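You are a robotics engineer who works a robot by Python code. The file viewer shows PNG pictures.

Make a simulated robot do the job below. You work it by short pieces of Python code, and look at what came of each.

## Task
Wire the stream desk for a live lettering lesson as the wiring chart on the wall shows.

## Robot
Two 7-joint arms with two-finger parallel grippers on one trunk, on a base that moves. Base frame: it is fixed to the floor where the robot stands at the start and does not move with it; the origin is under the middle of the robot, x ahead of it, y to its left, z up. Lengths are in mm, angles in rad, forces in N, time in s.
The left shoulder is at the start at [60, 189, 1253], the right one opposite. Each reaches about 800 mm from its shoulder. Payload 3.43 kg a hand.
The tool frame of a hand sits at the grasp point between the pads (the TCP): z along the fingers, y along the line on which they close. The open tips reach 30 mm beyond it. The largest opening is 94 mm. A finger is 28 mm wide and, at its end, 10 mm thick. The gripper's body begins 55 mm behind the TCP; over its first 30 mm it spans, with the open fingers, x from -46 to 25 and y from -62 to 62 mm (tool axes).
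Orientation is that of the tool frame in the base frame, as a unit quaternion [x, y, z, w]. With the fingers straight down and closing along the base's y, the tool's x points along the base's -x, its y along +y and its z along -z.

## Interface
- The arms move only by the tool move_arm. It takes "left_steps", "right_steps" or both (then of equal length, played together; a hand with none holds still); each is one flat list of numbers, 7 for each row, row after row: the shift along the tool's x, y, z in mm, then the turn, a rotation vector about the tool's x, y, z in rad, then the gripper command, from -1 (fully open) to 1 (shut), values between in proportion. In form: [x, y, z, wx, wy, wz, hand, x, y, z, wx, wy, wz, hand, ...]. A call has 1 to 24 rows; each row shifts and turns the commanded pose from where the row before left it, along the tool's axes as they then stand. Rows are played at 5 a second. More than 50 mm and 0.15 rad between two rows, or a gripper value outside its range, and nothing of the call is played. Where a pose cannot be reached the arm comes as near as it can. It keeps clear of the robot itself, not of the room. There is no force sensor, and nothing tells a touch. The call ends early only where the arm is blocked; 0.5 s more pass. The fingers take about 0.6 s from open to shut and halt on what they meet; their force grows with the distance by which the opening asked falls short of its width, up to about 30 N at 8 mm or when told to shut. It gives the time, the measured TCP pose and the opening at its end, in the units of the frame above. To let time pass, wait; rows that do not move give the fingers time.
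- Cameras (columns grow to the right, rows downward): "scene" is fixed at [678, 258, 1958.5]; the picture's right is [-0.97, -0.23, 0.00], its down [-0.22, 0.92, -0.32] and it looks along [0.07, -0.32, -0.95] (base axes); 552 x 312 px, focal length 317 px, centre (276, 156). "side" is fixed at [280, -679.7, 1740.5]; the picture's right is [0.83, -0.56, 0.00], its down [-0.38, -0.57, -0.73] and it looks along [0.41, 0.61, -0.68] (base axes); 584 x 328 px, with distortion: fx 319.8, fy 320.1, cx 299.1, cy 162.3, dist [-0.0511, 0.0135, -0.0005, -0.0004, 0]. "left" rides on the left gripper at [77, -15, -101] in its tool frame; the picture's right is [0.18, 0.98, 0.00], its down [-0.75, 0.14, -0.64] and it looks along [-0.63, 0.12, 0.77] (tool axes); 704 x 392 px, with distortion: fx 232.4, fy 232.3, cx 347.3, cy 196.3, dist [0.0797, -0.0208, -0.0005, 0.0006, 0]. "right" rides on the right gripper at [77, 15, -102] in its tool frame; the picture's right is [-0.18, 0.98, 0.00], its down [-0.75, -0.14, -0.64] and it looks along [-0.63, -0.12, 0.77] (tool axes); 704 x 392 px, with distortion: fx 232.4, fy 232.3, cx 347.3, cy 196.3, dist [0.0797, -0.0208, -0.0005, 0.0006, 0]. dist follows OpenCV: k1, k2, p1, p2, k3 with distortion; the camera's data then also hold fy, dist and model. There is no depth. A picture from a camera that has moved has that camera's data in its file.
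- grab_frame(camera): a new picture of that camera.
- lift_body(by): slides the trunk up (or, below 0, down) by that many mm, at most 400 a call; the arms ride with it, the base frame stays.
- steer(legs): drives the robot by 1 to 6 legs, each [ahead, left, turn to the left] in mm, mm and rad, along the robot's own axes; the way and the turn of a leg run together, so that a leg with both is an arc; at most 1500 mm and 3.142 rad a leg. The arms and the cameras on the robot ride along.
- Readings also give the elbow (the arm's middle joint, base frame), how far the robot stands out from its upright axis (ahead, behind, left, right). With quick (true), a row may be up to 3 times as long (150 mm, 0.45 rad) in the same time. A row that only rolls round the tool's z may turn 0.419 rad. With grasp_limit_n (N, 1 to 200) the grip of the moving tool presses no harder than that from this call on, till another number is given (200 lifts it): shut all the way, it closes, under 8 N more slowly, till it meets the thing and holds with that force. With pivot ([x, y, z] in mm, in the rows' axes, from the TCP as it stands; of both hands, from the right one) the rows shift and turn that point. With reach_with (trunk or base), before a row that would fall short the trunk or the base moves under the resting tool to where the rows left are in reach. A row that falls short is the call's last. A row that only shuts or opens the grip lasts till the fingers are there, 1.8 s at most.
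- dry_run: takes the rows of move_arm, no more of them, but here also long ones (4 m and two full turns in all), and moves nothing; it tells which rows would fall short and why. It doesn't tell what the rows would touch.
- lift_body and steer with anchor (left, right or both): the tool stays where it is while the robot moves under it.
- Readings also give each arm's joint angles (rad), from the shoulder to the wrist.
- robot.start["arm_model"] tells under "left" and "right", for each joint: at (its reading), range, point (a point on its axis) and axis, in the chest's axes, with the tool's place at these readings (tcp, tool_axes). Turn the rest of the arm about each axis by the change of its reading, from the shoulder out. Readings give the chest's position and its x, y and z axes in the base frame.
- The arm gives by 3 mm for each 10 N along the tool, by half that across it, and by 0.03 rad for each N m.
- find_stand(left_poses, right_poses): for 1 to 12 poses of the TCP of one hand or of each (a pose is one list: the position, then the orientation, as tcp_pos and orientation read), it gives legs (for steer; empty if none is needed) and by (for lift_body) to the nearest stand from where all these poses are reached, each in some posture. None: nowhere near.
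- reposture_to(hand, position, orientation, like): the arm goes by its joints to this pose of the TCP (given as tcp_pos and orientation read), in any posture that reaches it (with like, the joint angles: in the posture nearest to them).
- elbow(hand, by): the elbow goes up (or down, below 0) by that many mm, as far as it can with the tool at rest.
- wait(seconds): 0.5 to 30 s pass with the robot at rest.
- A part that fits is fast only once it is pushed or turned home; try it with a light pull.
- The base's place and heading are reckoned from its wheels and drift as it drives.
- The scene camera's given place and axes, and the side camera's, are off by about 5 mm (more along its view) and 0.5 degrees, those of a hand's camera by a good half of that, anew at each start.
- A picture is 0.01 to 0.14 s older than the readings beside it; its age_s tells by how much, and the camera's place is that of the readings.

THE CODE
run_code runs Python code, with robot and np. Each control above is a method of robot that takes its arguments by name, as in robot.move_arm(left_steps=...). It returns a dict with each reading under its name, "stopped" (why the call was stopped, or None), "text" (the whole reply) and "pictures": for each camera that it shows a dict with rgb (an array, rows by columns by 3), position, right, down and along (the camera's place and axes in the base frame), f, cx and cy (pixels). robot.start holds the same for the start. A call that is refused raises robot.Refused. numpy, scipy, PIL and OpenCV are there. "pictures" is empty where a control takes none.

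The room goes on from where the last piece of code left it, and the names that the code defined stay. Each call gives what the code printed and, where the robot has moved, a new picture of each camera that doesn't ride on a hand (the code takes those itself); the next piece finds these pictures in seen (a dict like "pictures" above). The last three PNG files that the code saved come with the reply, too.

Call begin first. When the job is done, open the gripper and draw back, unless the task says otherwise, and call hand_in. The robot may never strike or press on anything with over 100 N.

Request:
begin()

```text
The code runs in /workdir/runs/start0.
t: 0.0
left_tcp_pos: [377.5, 169.3, 1209.7]
left_orientation: [-0.001, 1.0, 0.0, -0.001]
left_grip_width: 94.1
left_joint angles: [-0.059, 0.134, 0.054, 2.066, 0.0, 0.887, 0.059]
left_elbow: [145.5, 182.2, 1558.5]
right_tcp_pos: [303.4, -453.1, 1140.6]
right_orientation: [-0.001, 1.0, 0.001, 0.0]
right_grip_width: 94.0
right_joint angles: [0.824, 0.374, 0.058, 2.007, 0.0, 0.703, -0.824]
right_elbow: [162.9, -301.3, 1533.5]
trunk travel left (down, up): [-825.0, 165.0]
robot x, y, heading: [1.9, 1.1, 0.0]
stands out: [423.0, 230.0, 257.0, 514.0]
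chest position: [1.6, -1.7, 1251.9]
chest axes: [[1.0, 0.0, -0.001], [0.0, 1.0, 0.0008], [0.001, -0.0008, 1.0]]
at 0 s; pictures: scene, side
```

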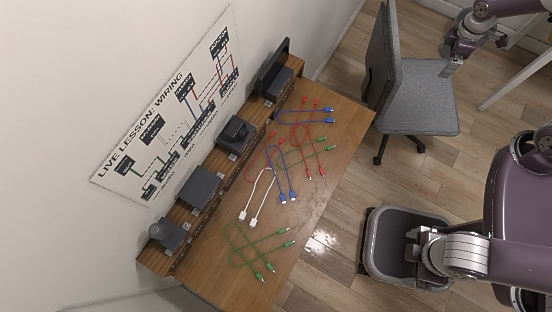

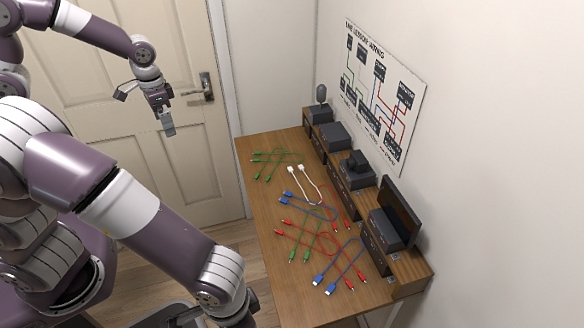

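```python
from PIL import Image
import cv2, json
print(robot.start.keys())
for k,v in robot.start.items():
    if k not in('pictures','text'): print(k,v)
for k,v in robot.start['pictures'].items():
    print(k,{a:b for a,b in v.items() if a!='rgb'})
def save(name,rgb,s=1,crop=None):
    im=Image.fromarray(np.asarray(rgb).astype(np.uint8))
    if crop: im=im.crop(crop)
    if s!=1: im=im.resize((int(im.width*s),int(im.height*s)),Image.BICUBIC)
    im.save(name)
save('scene.png',robot.start['pictures']['scene']['rgb'],3)
r=robot.grab_frame(camera='left'); print(r['text']); save('l.png',r['pictures']['left']['rgb'],2)
r=robot.grab_frame(camera='right'); save('r.png',r['pictures']['right']['rgb'],2)
print({a:b for a,b in r['pictures']['right'].items() if a!='rgb'})
```

```text
dict_keys(['stopped', 'text', 't', 'left_tcp_pos', 'left_orientation', 'left_grip_width', 'left_joint angles', 'left_elbow', 'right_tcp_pos', 'right_orientation', 'right_grip_width', 'right_joint angles', 'right_elbow', 'trunk travel left (down, up)', 'robot x, y, heading', 'stands out', 'chest position', 'chest axes', 'pictures', 'arm_model'])
stopped None
t 0.0
left_tcp_pos [377.5, 169.3, 1209.7]
left_orientation [-0.001, 1.0, 0.0, -0.001]
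left_grip_width 94.1
left_joint angles [-0.059, 0.134, 0.054, 2.066, 0.0, 0.887, 0.059]
left_elbow [145.5, 182.2, 1558.5]
right_tcp_pos [303.4, -453.1, 1140.6]
right_orientation [-0.001, 1.0, 0.001, 0.0]
right_grip_width 94.0
right_joint angles [0.824, 0.374, 0.058, 2.007, 0.0, 0.703, -0.824]
right_elbow [162.9, -301.3, 1533.5]
trunk travel left (down, up) [-825.0, 165.0]
robot x, y, heading [1.9, 1.1, 0.0]
stands out [423.0, 230.0, 257.0, 514.0]
chest position [1.6, -1.7, 1251.9]
chest axes [[1.0, 0.0, -0.001], [0.0, 1.0, 0.0008], [0.001, -0.0008, 1.0]]
arm_model {'left': {'at': [-0.05847, 0.13491, 0.05323, 2.06682, -0.00017, 0.88663, 0.05847], 'range': [[-2.25147, 2.25147], [-0.31416, 2.70526], [-0.45379, 1.65806], [0.03491, 2.56563], [-2.86234, 2.86234], [-2.00713, 0.95993], [-3.00197, 3.00197]], 'point': [[58.9, 189.7, -99.7], [58.8, 189.8, 0.3], [80.0, 188.7, 157.7], [143.5, 185.1, 307.2], [232.3, 179.8, 279.4], [374.7, 171.4, 163.3], [374.8, 171.4, 93.3]], 'axis': [[-0.001, 0.0008, 1.0], [0.0585, 0.9983, -0.0007], [0.0585, 0.9983, -0.0007], [0.0585, 0.9983, -0.0007], [-0.7742, 0.0458, 0.6312], [0.0586, 0.9983, -0.0007], [-0.0009, 0.0007, 1.0]], 'slides': [False, False, False, False, False, False, False], 'tcp': [374.9, 171.3, -41.7], 'tool_axes': [[-1.0, 0.0001, -0.0009], [0.0001, 1.0, -0.0007], [0.0009, -0.0007, -1.0]]}, 'right': {'at': [0.82362, 0.37333, 0.05847, 2.00626, 0.00017, 0.70354, -0.82397], 'range': [[-2.25147, 2.25147], [-0.31416, 2.70526], [-0.45379, 1.65806], [0.03491, 2.56563], [-2.86234, 2.86234], [-2.00713, 0.95993], [-3.00197, 3.00197]], 'point': [[58.9, -187.9, -99.4], [58.8, -187.9, 0.6], [98.0, -230.2, 148.5], [164.4, -302.0, 278.3], [220.5, -362.5, 234.8], [301.5, -449.9, 94.7], [301.5, -449.9, 24.7]], 'axis': [[0.001, -0.0008, -1.0], [0.7337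, 0.6795, 0.0002], [0.7337, 0.6795, 0.0002], [0.7337, 0.6795, 0.0002], [0.4403, -0.4752, -0.7618], [0.7337, 0.6795, 0.0002], [0.001, -0.0007, -1.0]], 'slides': [False, False, False, False, False, False, False], 'tcp': [301.7, -450.0, -110.3], 'tool_axes': [[-1.0, -0.0001, -0.001], [-0.0001, 1.0, -0.0007], [0.001, -0.0007, -1.0]]}}
scene {'position': array([ 678. ,  258. , 1958.5]), 'right': array([-0.9734, -0.2293,  0.    ]), 'down': array([-0.2169,  0.9208, -0.3241]), 'along': array([ 0.0743, -0.3154, -0.946 ]), 'f': 317.1, 'cx': 276.0, 'cy': 156.0, 'age_s': 0.14}
right {'position': array([ 227. , -437.6, 1241.2]), 'right': array([1.834e-01, 9.830e-01, 6.000e-04]), 'down': array([ 0.7536, -0.1409,  0.6419]), 'along': array([ 0.6312, -0.1172, -0.7667]), 'f': 232.4, 'cx': 347.3, 'cy': 196.3, 'fy': 232.3, 'dist': array([ 0.0797, -0.0208, -0.0005,  0.0006,  0.    ]), 'model': 'radial', 'age_s': 0.133}
left {'position': array([ 301.6,  154.7, 1311.4]), 'right': array([-0.185 ,  0.9827,  0.0013]), 'down': array([0.7544, 0.1412, 0.6412]), 'along': array([ 0.6299,  0.1197, -0.7674]), 'f': 232.4, 'cx': 347.3, 'cy': 196.3, 'fy': 232.3, 'dist': array([ 0.0797, -0.0208, -0.0005,  0.0006,  0.    ]), 'model': 'radial', 'age_s': 0.115}
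side {'position': array([ 280. , -679.7, 1740.5]), 'right': array([ 0.8302, -0.5575,  0.    ]), 'down': array([-0.3804, -0.5665, -0.7311]), 'along': array([ 0.4075,  0.6069, -0.6823]), 'f': 319.8, 'cx': 299.1, 'cy': 162.3, 'fy': 320.1, 'dist': array([-0.0511,  0.0135, -0.0005, -0.0004,  0.    ]), 'model': 'radial', 'age_s': 0.112}
taken
{'position': array([ 227. , -437.6, 1241.2]), 'right': array([1.834e-01, 9.830e-01, 6.000e-04]), 'down': array([ 0.7536, -0.1409,  0.6419]), 'along': array([ 0.6312, -0.1172, -0.7667]), 'f': 232.4, 'cx': 347.3, 'cy': 196.3, 'fy': 232.3, 'dist': array([ 0.0797, -0.0208, -0.0005,  0.0006,  0.    ]), 'model': 'radial', 'age_s': 0.133}
at 0 s; pictures: scene.png, l.png, r.png
```

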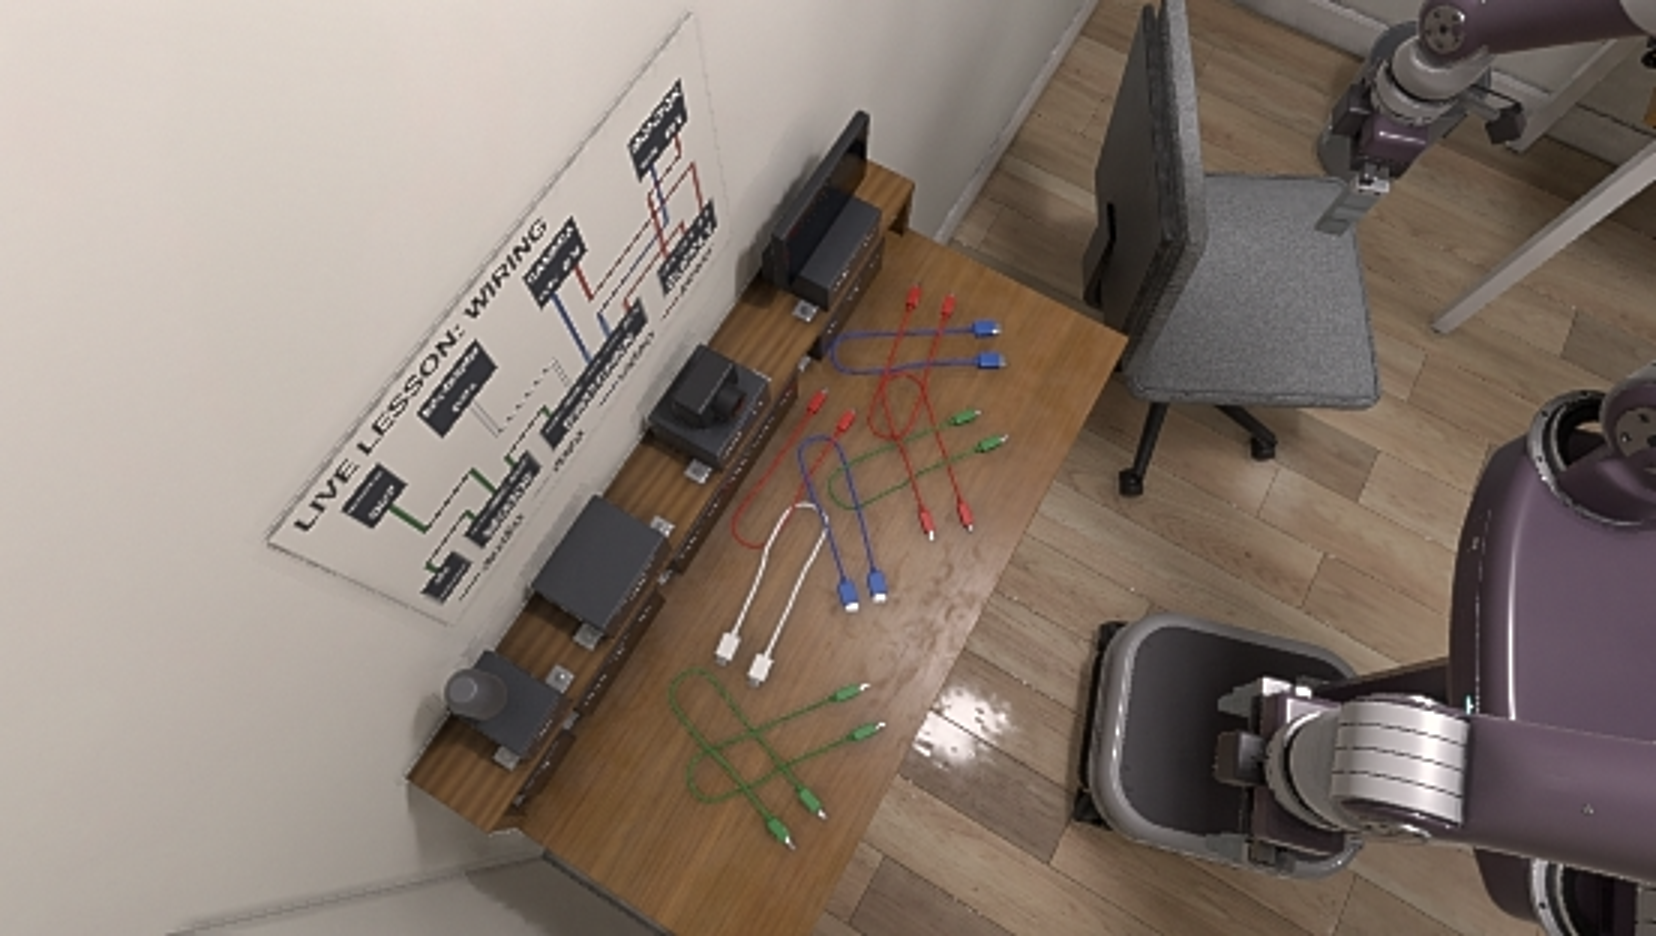

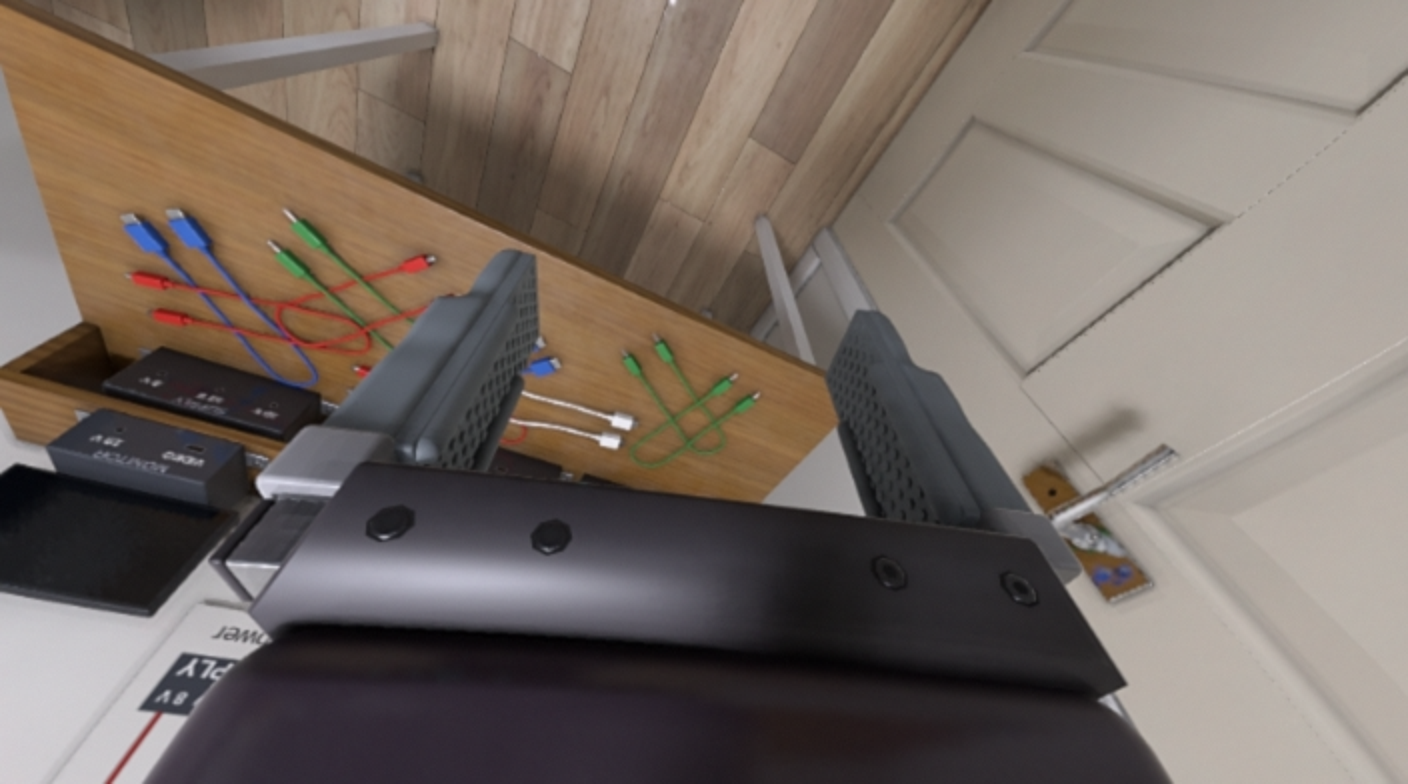

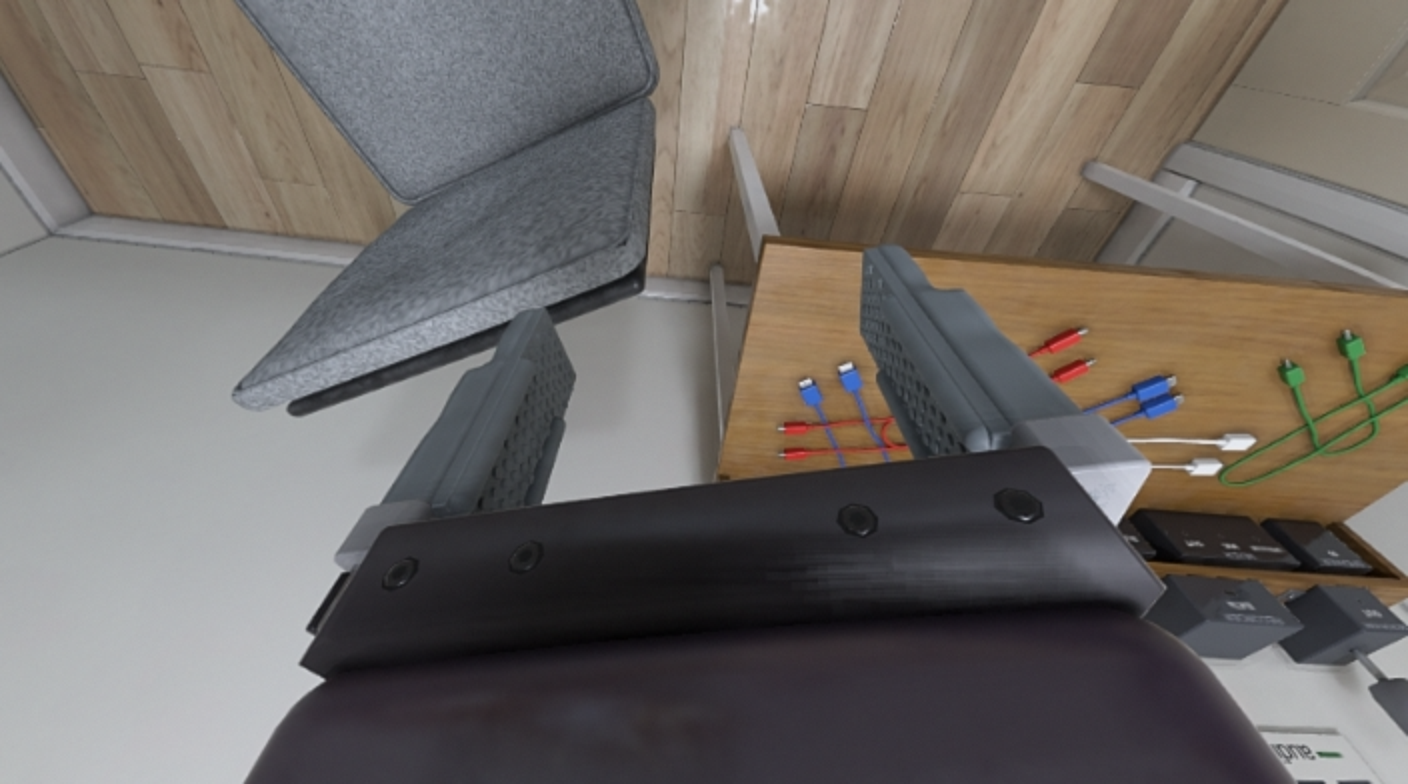

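```python
import time
from scipy.spatial.transform import Rotation as Rot
np.set_printoptions(precision=2,suppress=True,linewidth=160)
def KD(p):
    K=np.array([[p['f'],0,p['cx']],[0,p.get('fy',p['f']),p['cy']],[0,0,1.]])
    D=np.array(p.get('dist',np.zeros(5)),float)
    return K,D
def CR(p): return np.array([p['right'],p['down'],p['along']],float)
def ray(p,uv):
    K,D=KD(p)
    n=cv2.undistortPointsIter(np.array([[uv]],float),K,D,None,None,(cv2.TERM_CRITERIA_COUNT|cv2.TERM_CRITERIA_EPS,50,1e-9))[0,0]
    d=CR(p).T@np.array([n[0],n[1],1.]); return np.array(p['position'],float),d/np.linalg.norm(d)
def proj(p,X):
    K,D=KD(p); X=np.atleast_2d(np.array(X,float))
    c=(X-p['position'])@CR(p).T
    uv,_=cv2.projectPoints(c,np.zeros(3),np.zeros(3),K,D)
    return uv[:,0] if len(X)>1 else uv[0,0]
def onz(p,uv,z):
    o,d=ray(p,uv); return o+d*(z-o[2])/d[2]
def onplane(p,uv,P0,n):
    o,d=ray(p,uv); return o+d*((np.array(P0)-o)@n)/(d@n)
def tri(obs):
    A=np.zeros((3,3));b=np.zeros(3)
    for p,uv in obs:
        o,d=ray(p,uv);M=np.eye(3)-np.outer(d,d);A+=M;b+=M@o
    X=np.linalg.solve(A,b)
    return X,[np.round(proj(p,X)-uv,1) for p,uv in obs]
S0=robot.start['pictures']['scene'];D0=robot.start['pictures']['side']
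L0=robot.grab_frame(camera='left')['pictures']['left'];R0=robot.grab_frame(camera='right')['pictures']['right']
print(tri([(S0,(1128/3,340/3)),(R0,(765/2,238/2))]))
print(tri([(S0,(990/3,360/3)),(R0,(850/2,378/2)),(L0,(188/2,233/2))]))
print(tri([(S0,(987/3,328/3)),(R0,(810/2,393/2)),(L0,(145/2,237/2))]))
print(tri([(S0,(762/3,665/3)),(R0,(1240/2,441/2)),(L0,(622/2,421/2))]))
save('side.png',D0['rgb'],3)
```

```text
(array([ 415.17, -402.63,  793.15]), [array([0., 0.]), array([-0. ,  0.1])])
(array([ 593.98, -321.19,  812.31]), [array([-0. , -0.1]), array([0.1, 0.8]), array([ 0.4, -1. ])])
(array([ 607.33, -366.5 ,  812.38]), [array([-0.3, -0.1]), array([0.4, 0.3]), array([-0.5, -1.1])])
(array([783.69, 137.93, 813.14]), [array([0.8, 1.1]), array([-2.1,  1.4]), array([0.1, 0. ])])
at 0 s; pictures: side.png
```

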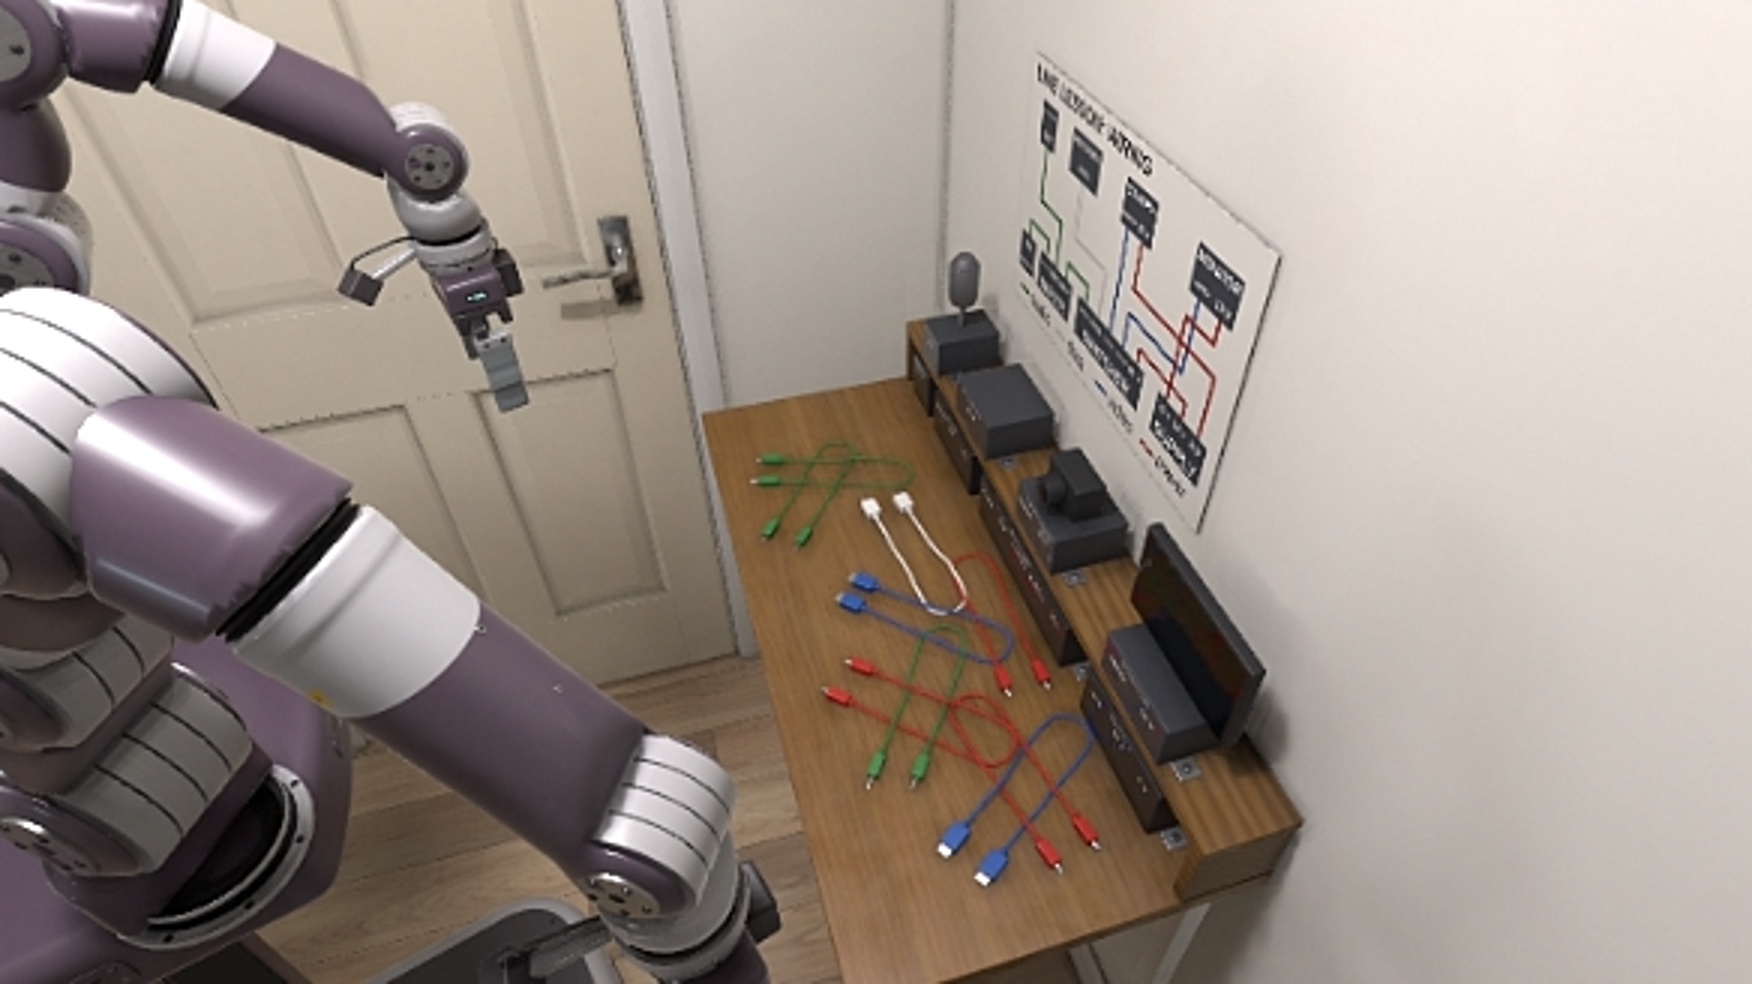

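```python
for n,uv in dict(FR=(1128,340),F2=(810,935),BR=(905,232),BL=(525,830),Lft=(680,935)).items():
    print(n,onz(S0,np.array(uv)/3,803))
for n,uv in dict(FL=(704,415),F2=(845,984),BL=(908,380),BR=(1180,903)).items():
    print(n,onz(D0,np.array(uv)/3,803))
print('chartTL',tri([(S0,(268/3,540/3)),(D0,(1038/3,52/3))]))
print('chartTR',tri([(S0,(691/3,12/3)),(D0,(1280/3,254/3))]))
print('chartBL',tri([(S0,(450/3,622/3)),(D0,(1010/3,290/3))]))
print('chartBR',tri([(S0,(735/3,250/3)),(D0,(1197/3,530/3))]))
print('shelfFR',tri([(S0,(914/3,185/3)),(D0,(1192/3,868/3))]))
print('shelfBL',tri([(S0,(407/3,775/3)),(D0,(990/3,312/3))]))
print('shelfFL',tri([(S0,(488/3,832/3)),(D0,(907/3,323/3))]))
print('mic top',tri([(S0,(468/3,690/3)),(D0,(964/3,258/3))]))
print('mon TR',tri([(S0,(862/3,112/3)),(D0,(1258/3,672/3))]))
print('chair',tri([(S0,(1372/3,400/3)),(R0,(655/2,60/2))]))
print('door handle',tri([(D0,(545/3,283/3)),(L0,(1175/2,450/2))]))
```

```text
FR [ 417.44 -397.11  803.  ]
F2 [663.61 405.39 803.  ]
BR [ 743.84 -492.75  803.  ]
BL [1004.12  374.73  803.  ]
Lft [802.7  438.16 803.  ]
FL [681.06 458.73 803.  ]
F2 [ 422.47 -380.49  803.  ]
BL [996.35 355.93 803.  ]
BR [ 736.26 -501.13  803.  ]
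chartTL (array([1066.62,  190.76, 1355.31]), [array([1.3, 1.2]), array([ 0.8, -0.5])])
chartTR (array([ 915.86, -285.91, 1360.87]), [array([0.8, 1.2]), array([ 1.2, -0.8])])
chartBL (array([1063.54,  192.21, 1035.55]), [array([2.2, 1.9]), array([ 1.9, -0.8])])
chartBR (array([ 914.55, -278.87, 1036.4 ]), [array([-1.1, -1.2]), array([-1.7,  0.6])])
shelfFR (array([ 734.95, -503.56,  890.33]), [array([1.5, 1.5]), array([ 2.8, -0.8])])
shelfBL (array([1130.97,  338.02,  890.05]), [array([-2.6, -2.2]), array([-2.2,  0.7])])
shelfFL (array([1011.79,  377.24,  896.26]), [array([0.7, 0.7]), array([ 0.6, -0.2])])
mic top (array([1015.9 ,  247.13, 1071.81]), [array([0.7, 0.6]), array([ 0.5, -0.2])])
mon TR (array([ 803.96, -451.95, 1079.02]), [array([0.6, 0.8]), array([ 1.2, -0.4])])
chair (array([ 197.5 , -396.78,  910.68]), [array([-12.7, -20.7]), array([ 57.1, -91.9])])
door handle (array([ 534.64,  629.13, 1008.01]), [array([-0.2, -0.8]), array([-1.9, -1.6])])
at 0 s; pictures: none, as the robot has not moved
```

```python
TH=-0.298
RW=Rot.from_euler('z',TH).as_matrix()   # desk axes in base frame
def b2w(p): return RW.T@np.array(p,float)
def w2b(p): return RW@np.array(p,float)
ST=dict(robot.start)
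GR={'left':-1.,'right':-1.}
def upd(r):
    for k,v in r.items():
        if k not in('pictures',): ST[k]=v
    if r.get('stopped'): print('STOPPED:',r['stopped'])
    return r
def pose(h): return b2w(ST[h+'_tcp_pos']), RW.T@Rot.from_quat(ST[h+'_orientation']).as_matrix()
def wcam(p):
    q=dict(p)
    for k in('position','right','down','along'): q[k]=b2w(p[k])
    return q
def mkrows(p0,R0,p1,R1,g,step=45,astep=0.14,nmin=1):
    rv=Rot.from_matrix(R0.T@R1).as_rotvec()
    n=int(max(nmin,np.ceil(np.linalg.norm(p1-p0)/step),np.ceil(np.linalg.norm(rv)/astep)))
    rows=[];R=R0.copy()
    for i in range(n):
        rows.append(list(R.T@(p1-p0)/n)+list(rv/n)+[g]); R=R@Rot.from_rotvec(rv/n).as_matrix()
    return rows
def play(h,rows,**kw):
    r=None
    for i in range(0,len(rows),24):
        r=upd(robot.move_arm(**{h+'_steps':[float(x) for row in rows[i:i+24] for x in row]},**kw))
        if r['stopped']: break
    return r
def goto(h,p,R=None,g=None,step=45,astep=0.14,quiet=False,**kw):
    p0,R0=pose(h)
    if R is None:R=R0
    if g is not None: GR[h]=g
    r=play(h,mkrows(p0,R0,np.array(p,float),R,GR[h],step,astep),**kw)
    p1,R1=pose(h)
    if not quiet: print(h,'at',p1,'err',p1-p,'rot err',np.round(Rot.from_matrix(R1@R.T).as_rotvec(),3).tolist(),'w',ST[h+'_grip_width'],'t',ST['t'])
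    return r
def quatb(R): return Rot.from_matrix(RW@R).as_quat().tolist()
def status():
    for k in ST:
        if k not in('pictures','arm_model','text'): print(k,ST[k])
p,R=pose('right')
r=goto('right',b2w([377,-190,1210]),R)
print(r['text']); print(r['pictures'].keys())
```

```text
right at [ 415.11  -67.81 1209.4 ] err [-1.06  3.13 -0.6 ] rot err [-0.002, -0.001, 0.0] w 94.0 t 2.5
t: 2.5
left_tcp_pos: [377.4, 170.2, 1210.1]
left_orientation: [-0.001, 1.0, 0.0, -0.001]
left_grip_width: 94.1
left_joint angles: [-0.059, 0.134, 0.052, 2.066, -0.002, 0.89, 0.059]
left_elbow: [145.5, 182.2, 1558.5]
right_tcp_pos: [376.9, -186.7, 1209.4]
right_orientation: [-0.001, 1.0, 0.0, 0.0]
right_grip_width: 94.0
right_joint angles: [-0.005, 0.15, 0.023, 2.086, 0.002, 0.885, 0.003]
right_elbow: [144.4, -190.7, 1561.1]
right joints allow a turn about the tool's z of: [2.967, -2.967]
trunk travel left (down, up): [-825.0, 165.0]
robot x, y, heading: [1.9, 1.1, 0.0]
stands out: [424.0, 230.0, 258.0, 255.0]
chest position: [0.5, 0.4, 1253.3]
chest axes: [[1.0, 0.0, -0.0011], [0.0, 1.0, -0.0001], [0.0011, 0.0001, 1.0]]
dict_keys([])
at 2 s; pictures: scene, side
```

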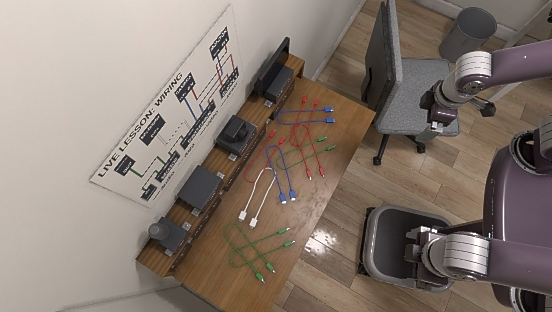

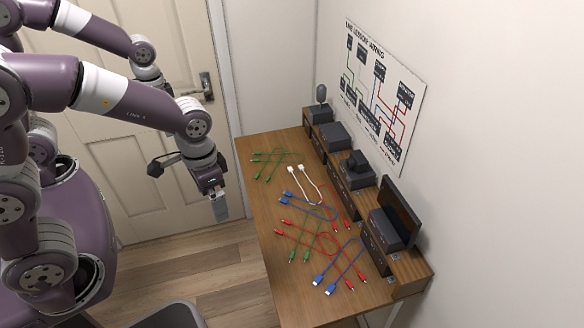

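```python
for z in(100,200,300): print(z,onz(S0,(1085/3,630/3),z),onz(S0,(1080/3,815/3),z))
r=upd(robot.steer(legs=[[0,0,TH],[120,190,0]]))
print(r['text'])
```

```text
100 [ 259.21 -151.39  100.  ] [219.28 187.68 100.  ]
200 [ 281.74 -129.36  200.  ] [243.97 191.46 200.  ]
300 [ 304.28 -107.33  300.  ] [268.65 195.25 300.  ]
t: 5.7
left_tcp_pos: [580.4, 207.4, 1209.3]
left_orientation: [0.144, 0.99, 0.0, -0.002]
left_grip_width: 94.1
left_joint angles: [-0.059, 0.136, 0.052, 2.065, 0.0, 0.888, 0.059]
left_elbow: [361.6, 284.5, 1560.8]
right_tcp_pos: [479.0, -136.6, 1208.6]
right_orientation: [0.144, 0.99, 0.001, -0.002]
right_grip_width: 94.0
right_joint angles: [-0.005, 0.152, 0.023, 2.084, 0.002, 0.887, 0.003]
right_elbow: [257.5, -71.1, 1560.4]
trunk travel left (down, up): [-825.0, 165.0]
robot x, y, heading: [169.0, 152.3, -0.288]
stands out: [425.0, 264.0, 267.0, 254.0]
chest position: [172.0, 151.0, 1252.8]
chest axes: [[0.9582, -0.286, -0.0017], [0.286, 0.9582, -0.0009], [0.0019, 0.0004, 1.0]]
at 6 s; pictures: scene, side
```

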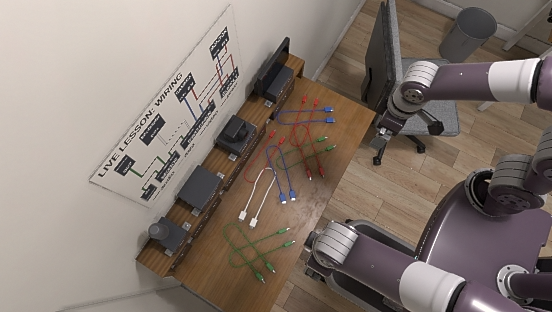

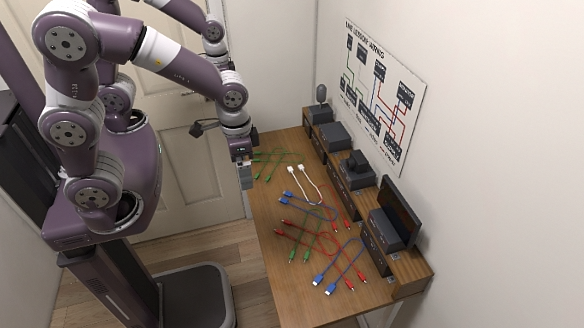

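```python
def Rt(tilt,yaw=0,flip=False,roll=0):
    R=np.diag([-1.,1,-1])
    if flip: R=R@Rot.from_euler('z',np.pi).as_matrix()
    return Rot.from_euler('z',yaw,degrees=True).as_matrix()@Rot.from_euler('x',roll,degrees=True).as_matrix()@Rot.from_euler('y',-tilt,degrees=True).as_matrix()@R
PICS={}
def grab(h,name=None):
    r=robot.grab_frame(camera=h); p=wcam(r['pictures'][h])
    if h in('left','right'): p['tcp']=pose(h)
    if name: PICS[name]=p
    return p
def rectify(p,O,ex,ey,xr,yr,s,interp=cv2.INTER_CUBIC):
    # image of plane O+x*ex+y*ey ; columns x, rows y
    xs=np.arange(xr[0],xr[1],1/s*np.sign(xr[1]-xr[0]));ys=np.arange(yr[0],yr[1],1/s*np.sign(yr[1]-yr[0]))
    X,Y=np.meshgrid(xs,ys)
    P=np.array(O,float)+X[...,None]*np.array(ex,float)+Y[...,None]*np.array(ey,float)
    c=(P-p['position'])@CR(p).T
    K,D=KD(p); z=np.maximum(c[...,2],1e-3); x=c[...,0]/z;y=c[...,1]/z;r2=x*x+y*y
    k=1+D[0]*r2+D[1]*r2*r2
    xd=x*k+2*D[2]*x*y+D[3]*(r2+2*x*x); yd=y*k+D[2]*(r2+2*y*y)+2*D[3]*x*y
    mx=(K[0,0]*xd+K[0,2]);my=(K[1,1]*yd+K[1,2]); bad=(r2>3.6)|(c[...,2]<1); mx[bad]=-100
    return cv2.remap(np.asarray(p['rgb']),mx.astype(np.float32),my.astype(np.float32),interp)
print(pose('left'),pose('right'))
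goto('left',[740,330,1220],Rt(75))
p=grab('left','chart1'); save('l.png',p['rgb'][::-1,::-1],2)
save('chart.png',rectify(p,[965,0,0],[0,1,0],[0,0,1],(520,-20),(1380,1020),3))
```

```text
(array([ 493.92,  368.67, 1209.3 ]), array([[-1.  , -0.01, -0.  ],
       [-0.01,  1.  , -0.  ],
       [ 0.  , -0.  , -1.  ]])) (array([ 498.  ,   10.06, 1208.6 ]), array([[-1.  , -0.01, -0.  ],
       [-0.01,  1.  ,  0.  ],
       [ 0.  ,  0.  , -1.  ]]))
left at [ 737.76  328.18 1219.5 ] err [-2.24 -1.82 -0.5 ] rot err [0.003, -0.0, -0.003] w 94.1 t 8.5
at 8 s; pictures: scene, side, l.png, chart.png
```

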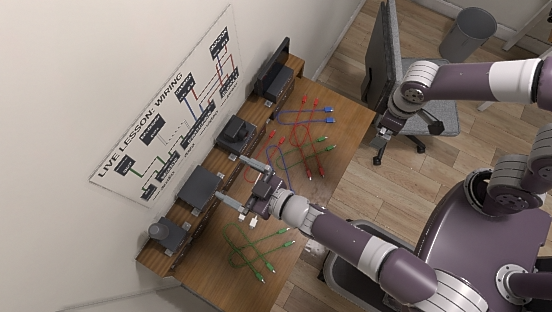

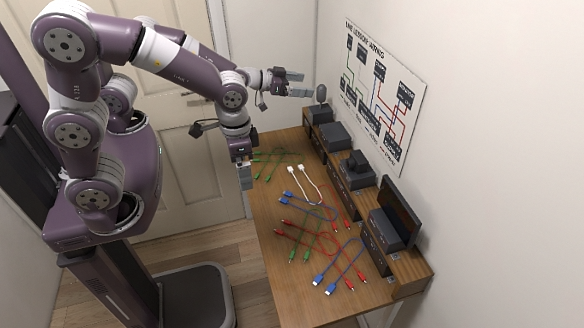

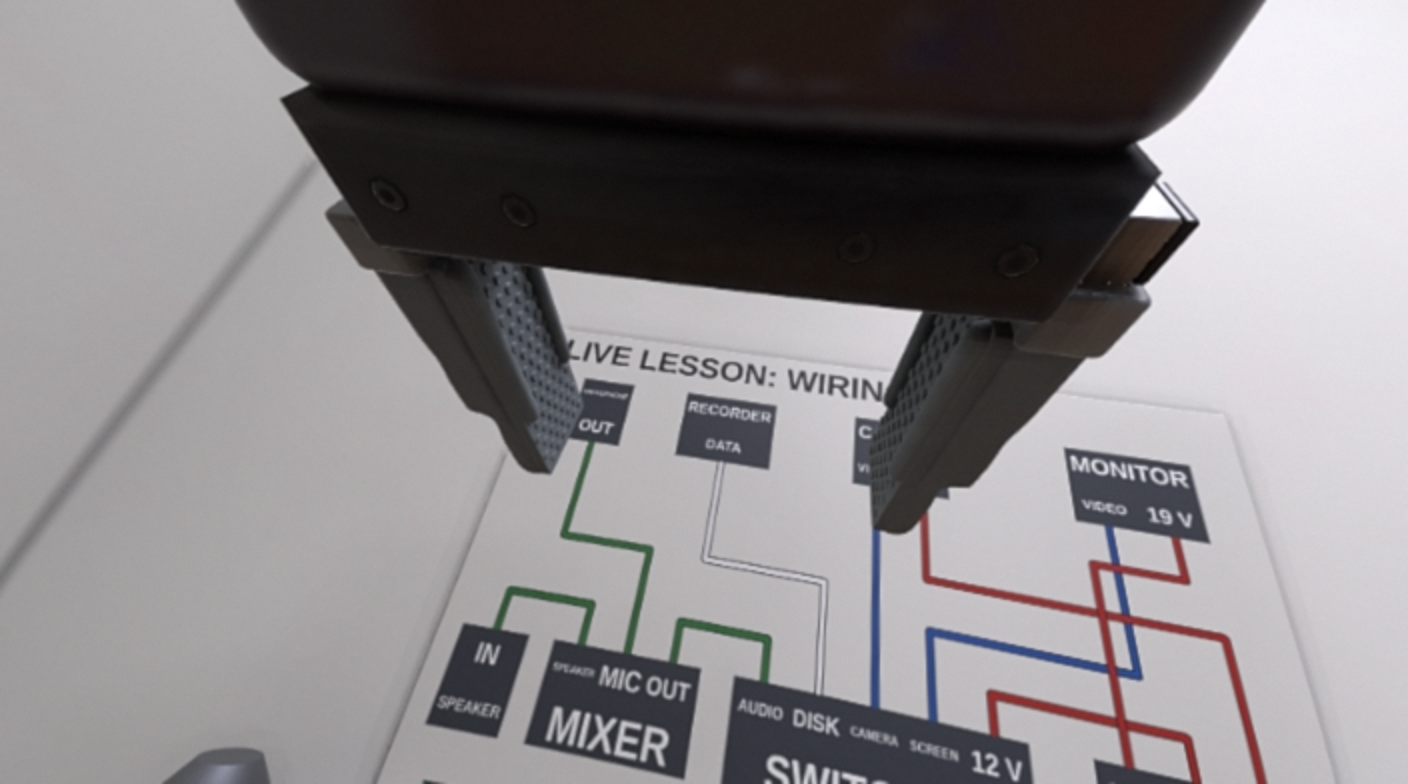

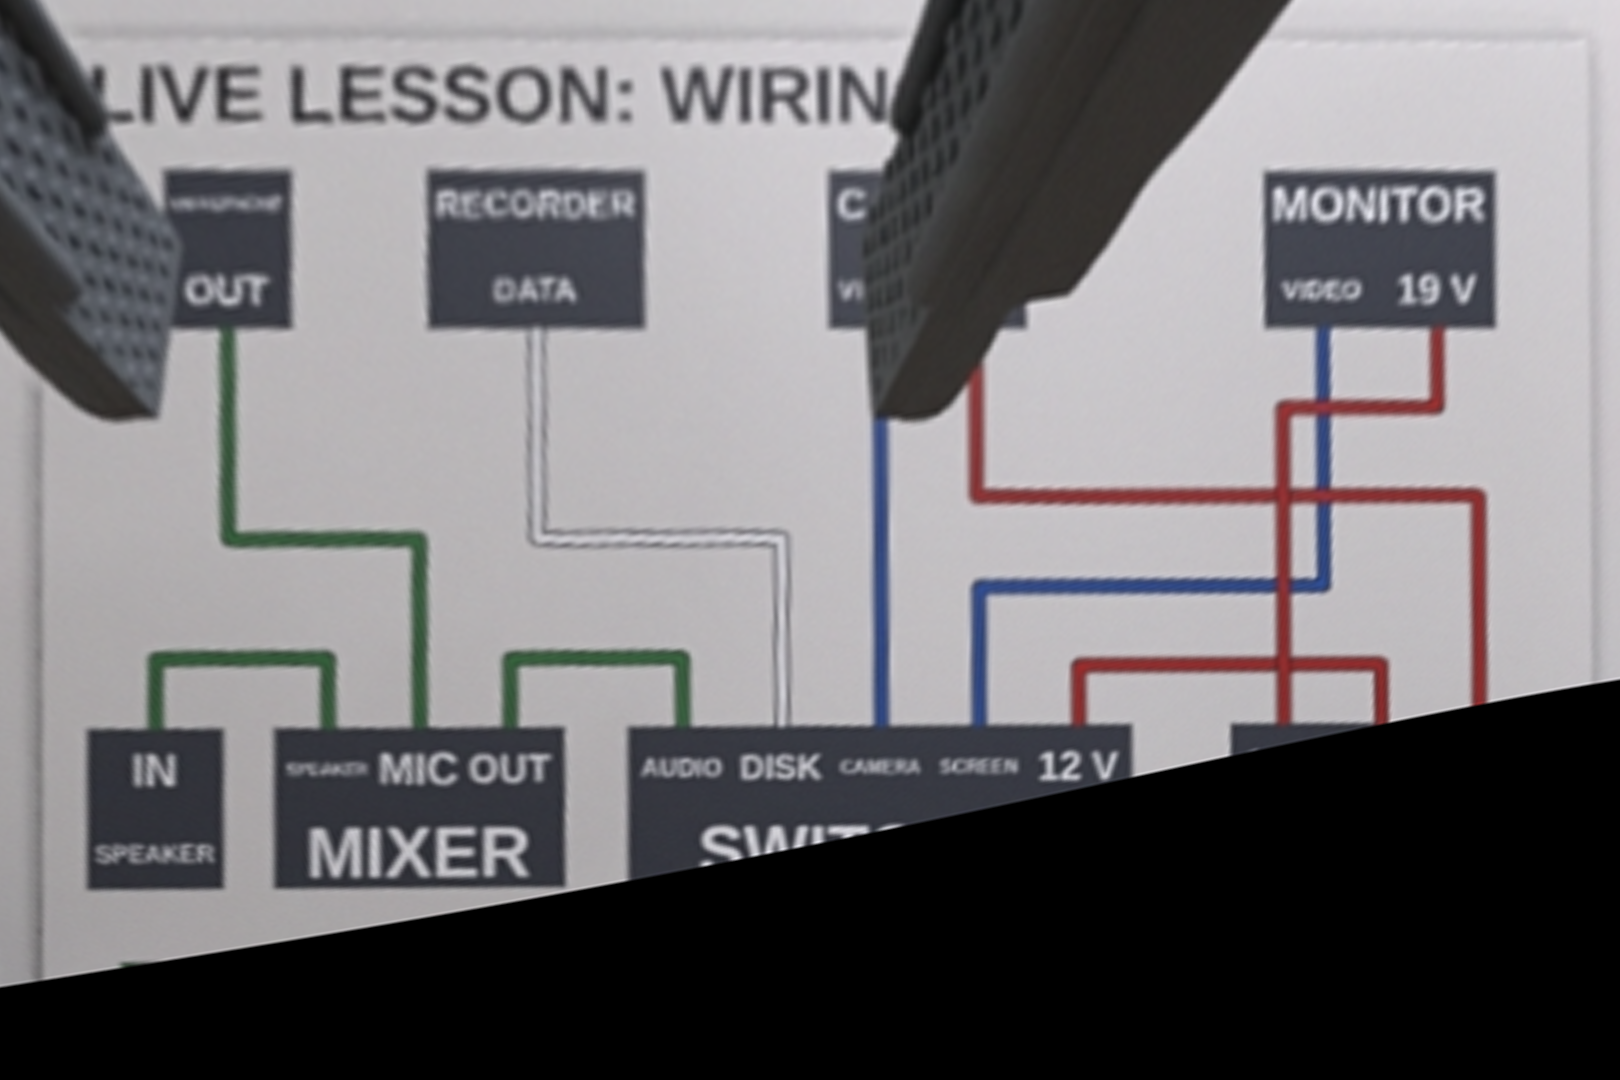

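```python
goto('left',[750,200,1130],Rt(70))
p=grab('left','chart2'); save('l.png',p['rgb'][::-1,::-1],2)
save('chart.png',rectify(p,[965,0,0],[0,1,0],[0,0,1],(520,-20),(1380,1020),3))
```

```text
left at [ 751.27  199.05 1130.8 ] err [ 1.27 -0.95  0.8 ] rot err [-0.003, -0.002, 0.012] w 94.1 t 9.8
at 10 s; pictures: scene, side, l.png, chart.png
```

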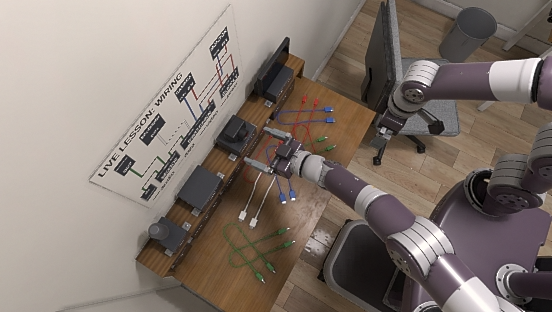

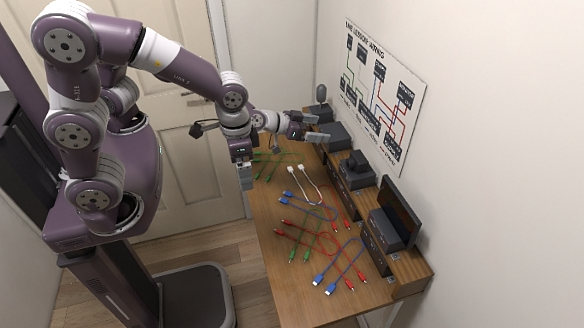

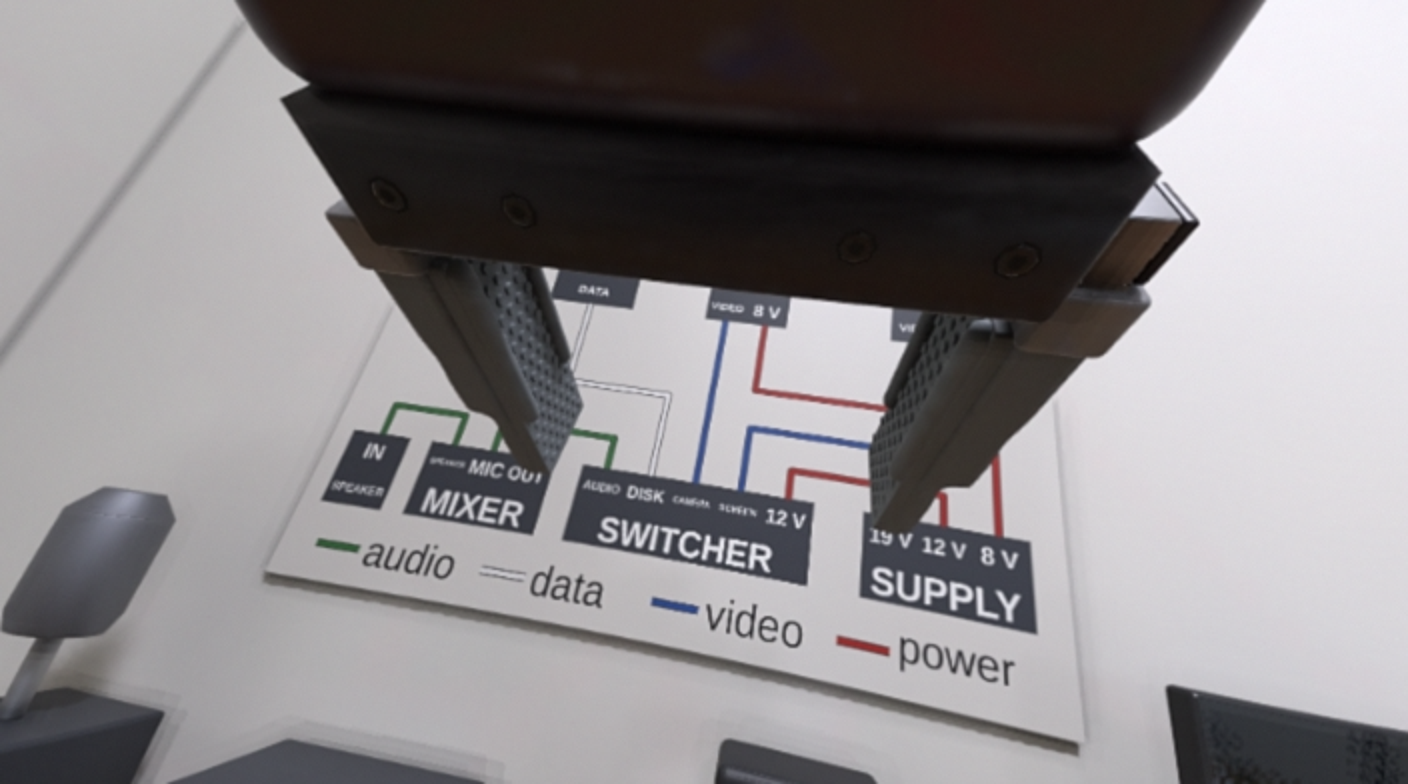

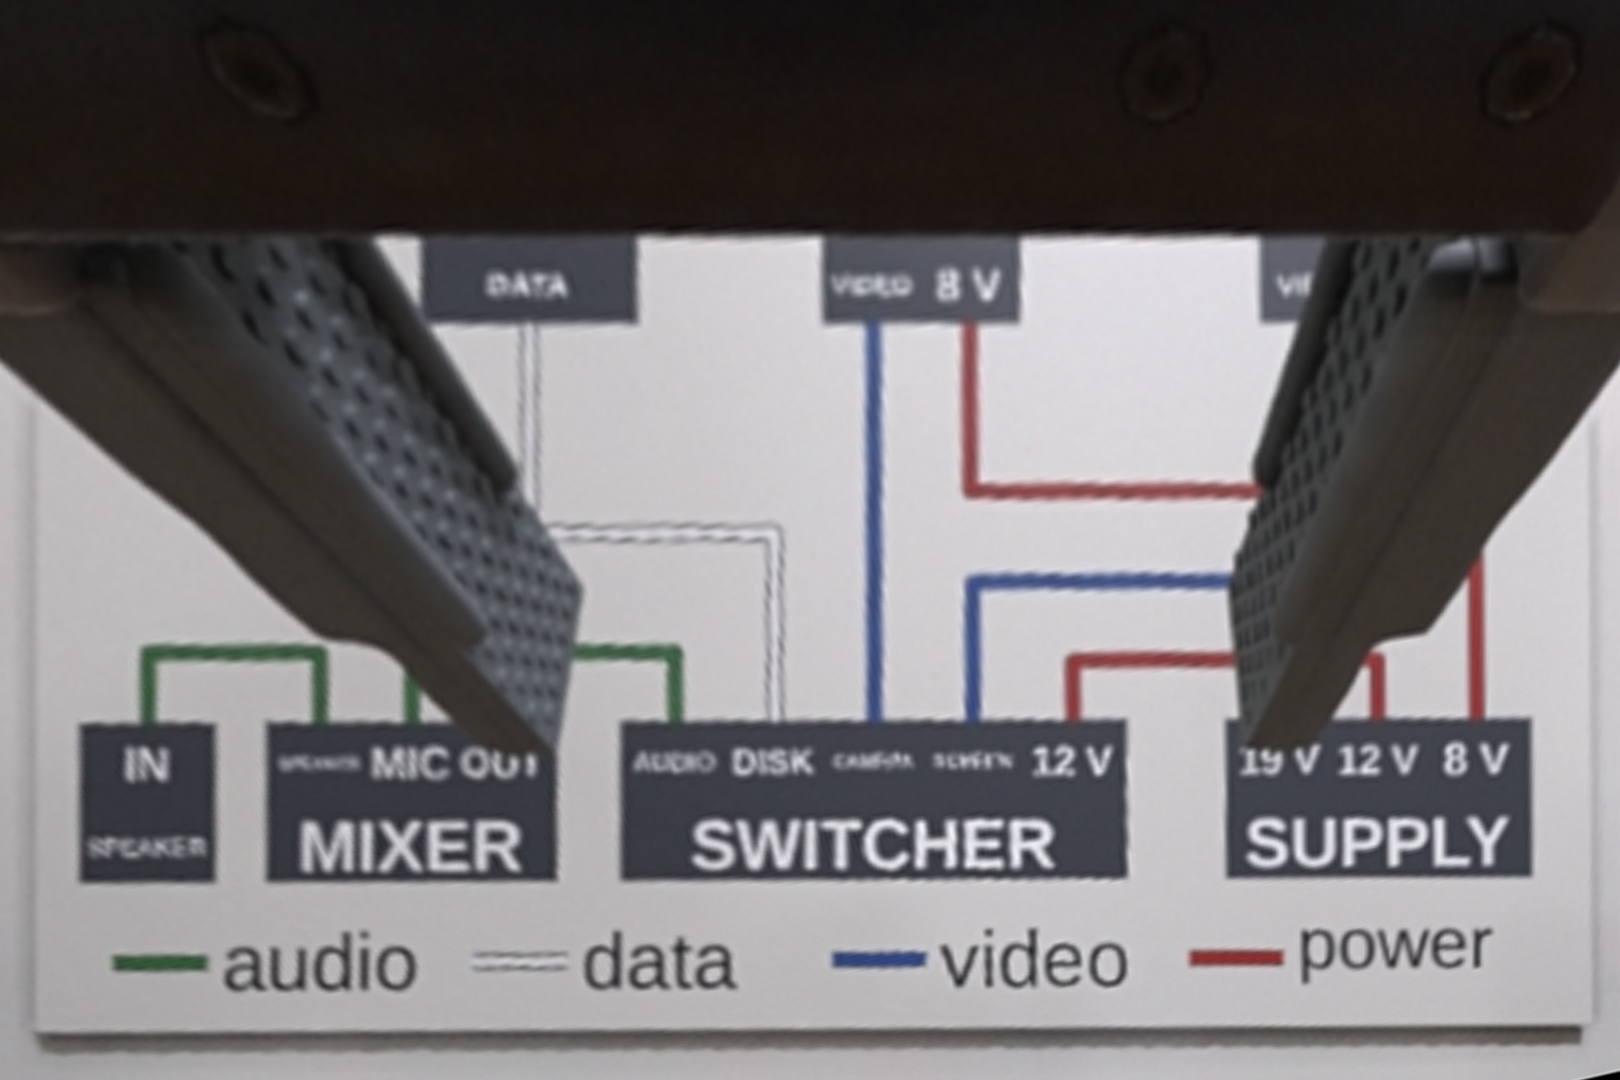

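```python
goto('left',[740,300,1020],Rt(45))
goto('left',[770,300,930],Rt(45))
p=grab('left','dev300'); save('l.png',p['rgb'][::-1,::-1],2)
goto('left',[770,480,930],Rt(45))
p=grab('left','dev480'); save('l2.png',p['rgb'][::-1,::-1],2)
```

```text
left at [ 743.45  301.47 1021.9 ] err [3.45 1.47 1.9 ] rot err [0.001, 0.001, -0.01] w 94.1 t 11.1
left at [768.68 296.98 928.7 ] err [-1.32 -3.02 -1.3 ] rot err [-0.002, 0.005, 0.002] w 94.1 t 12.9
left at [772.36 480.86 930.5 ] err [2.36 0.86 0.5 ] rot err [-0.0, -0.002, 0.0] w 94.1 t 14.4
at 14 s; pictures: scene, side, l.png, l2.png
```

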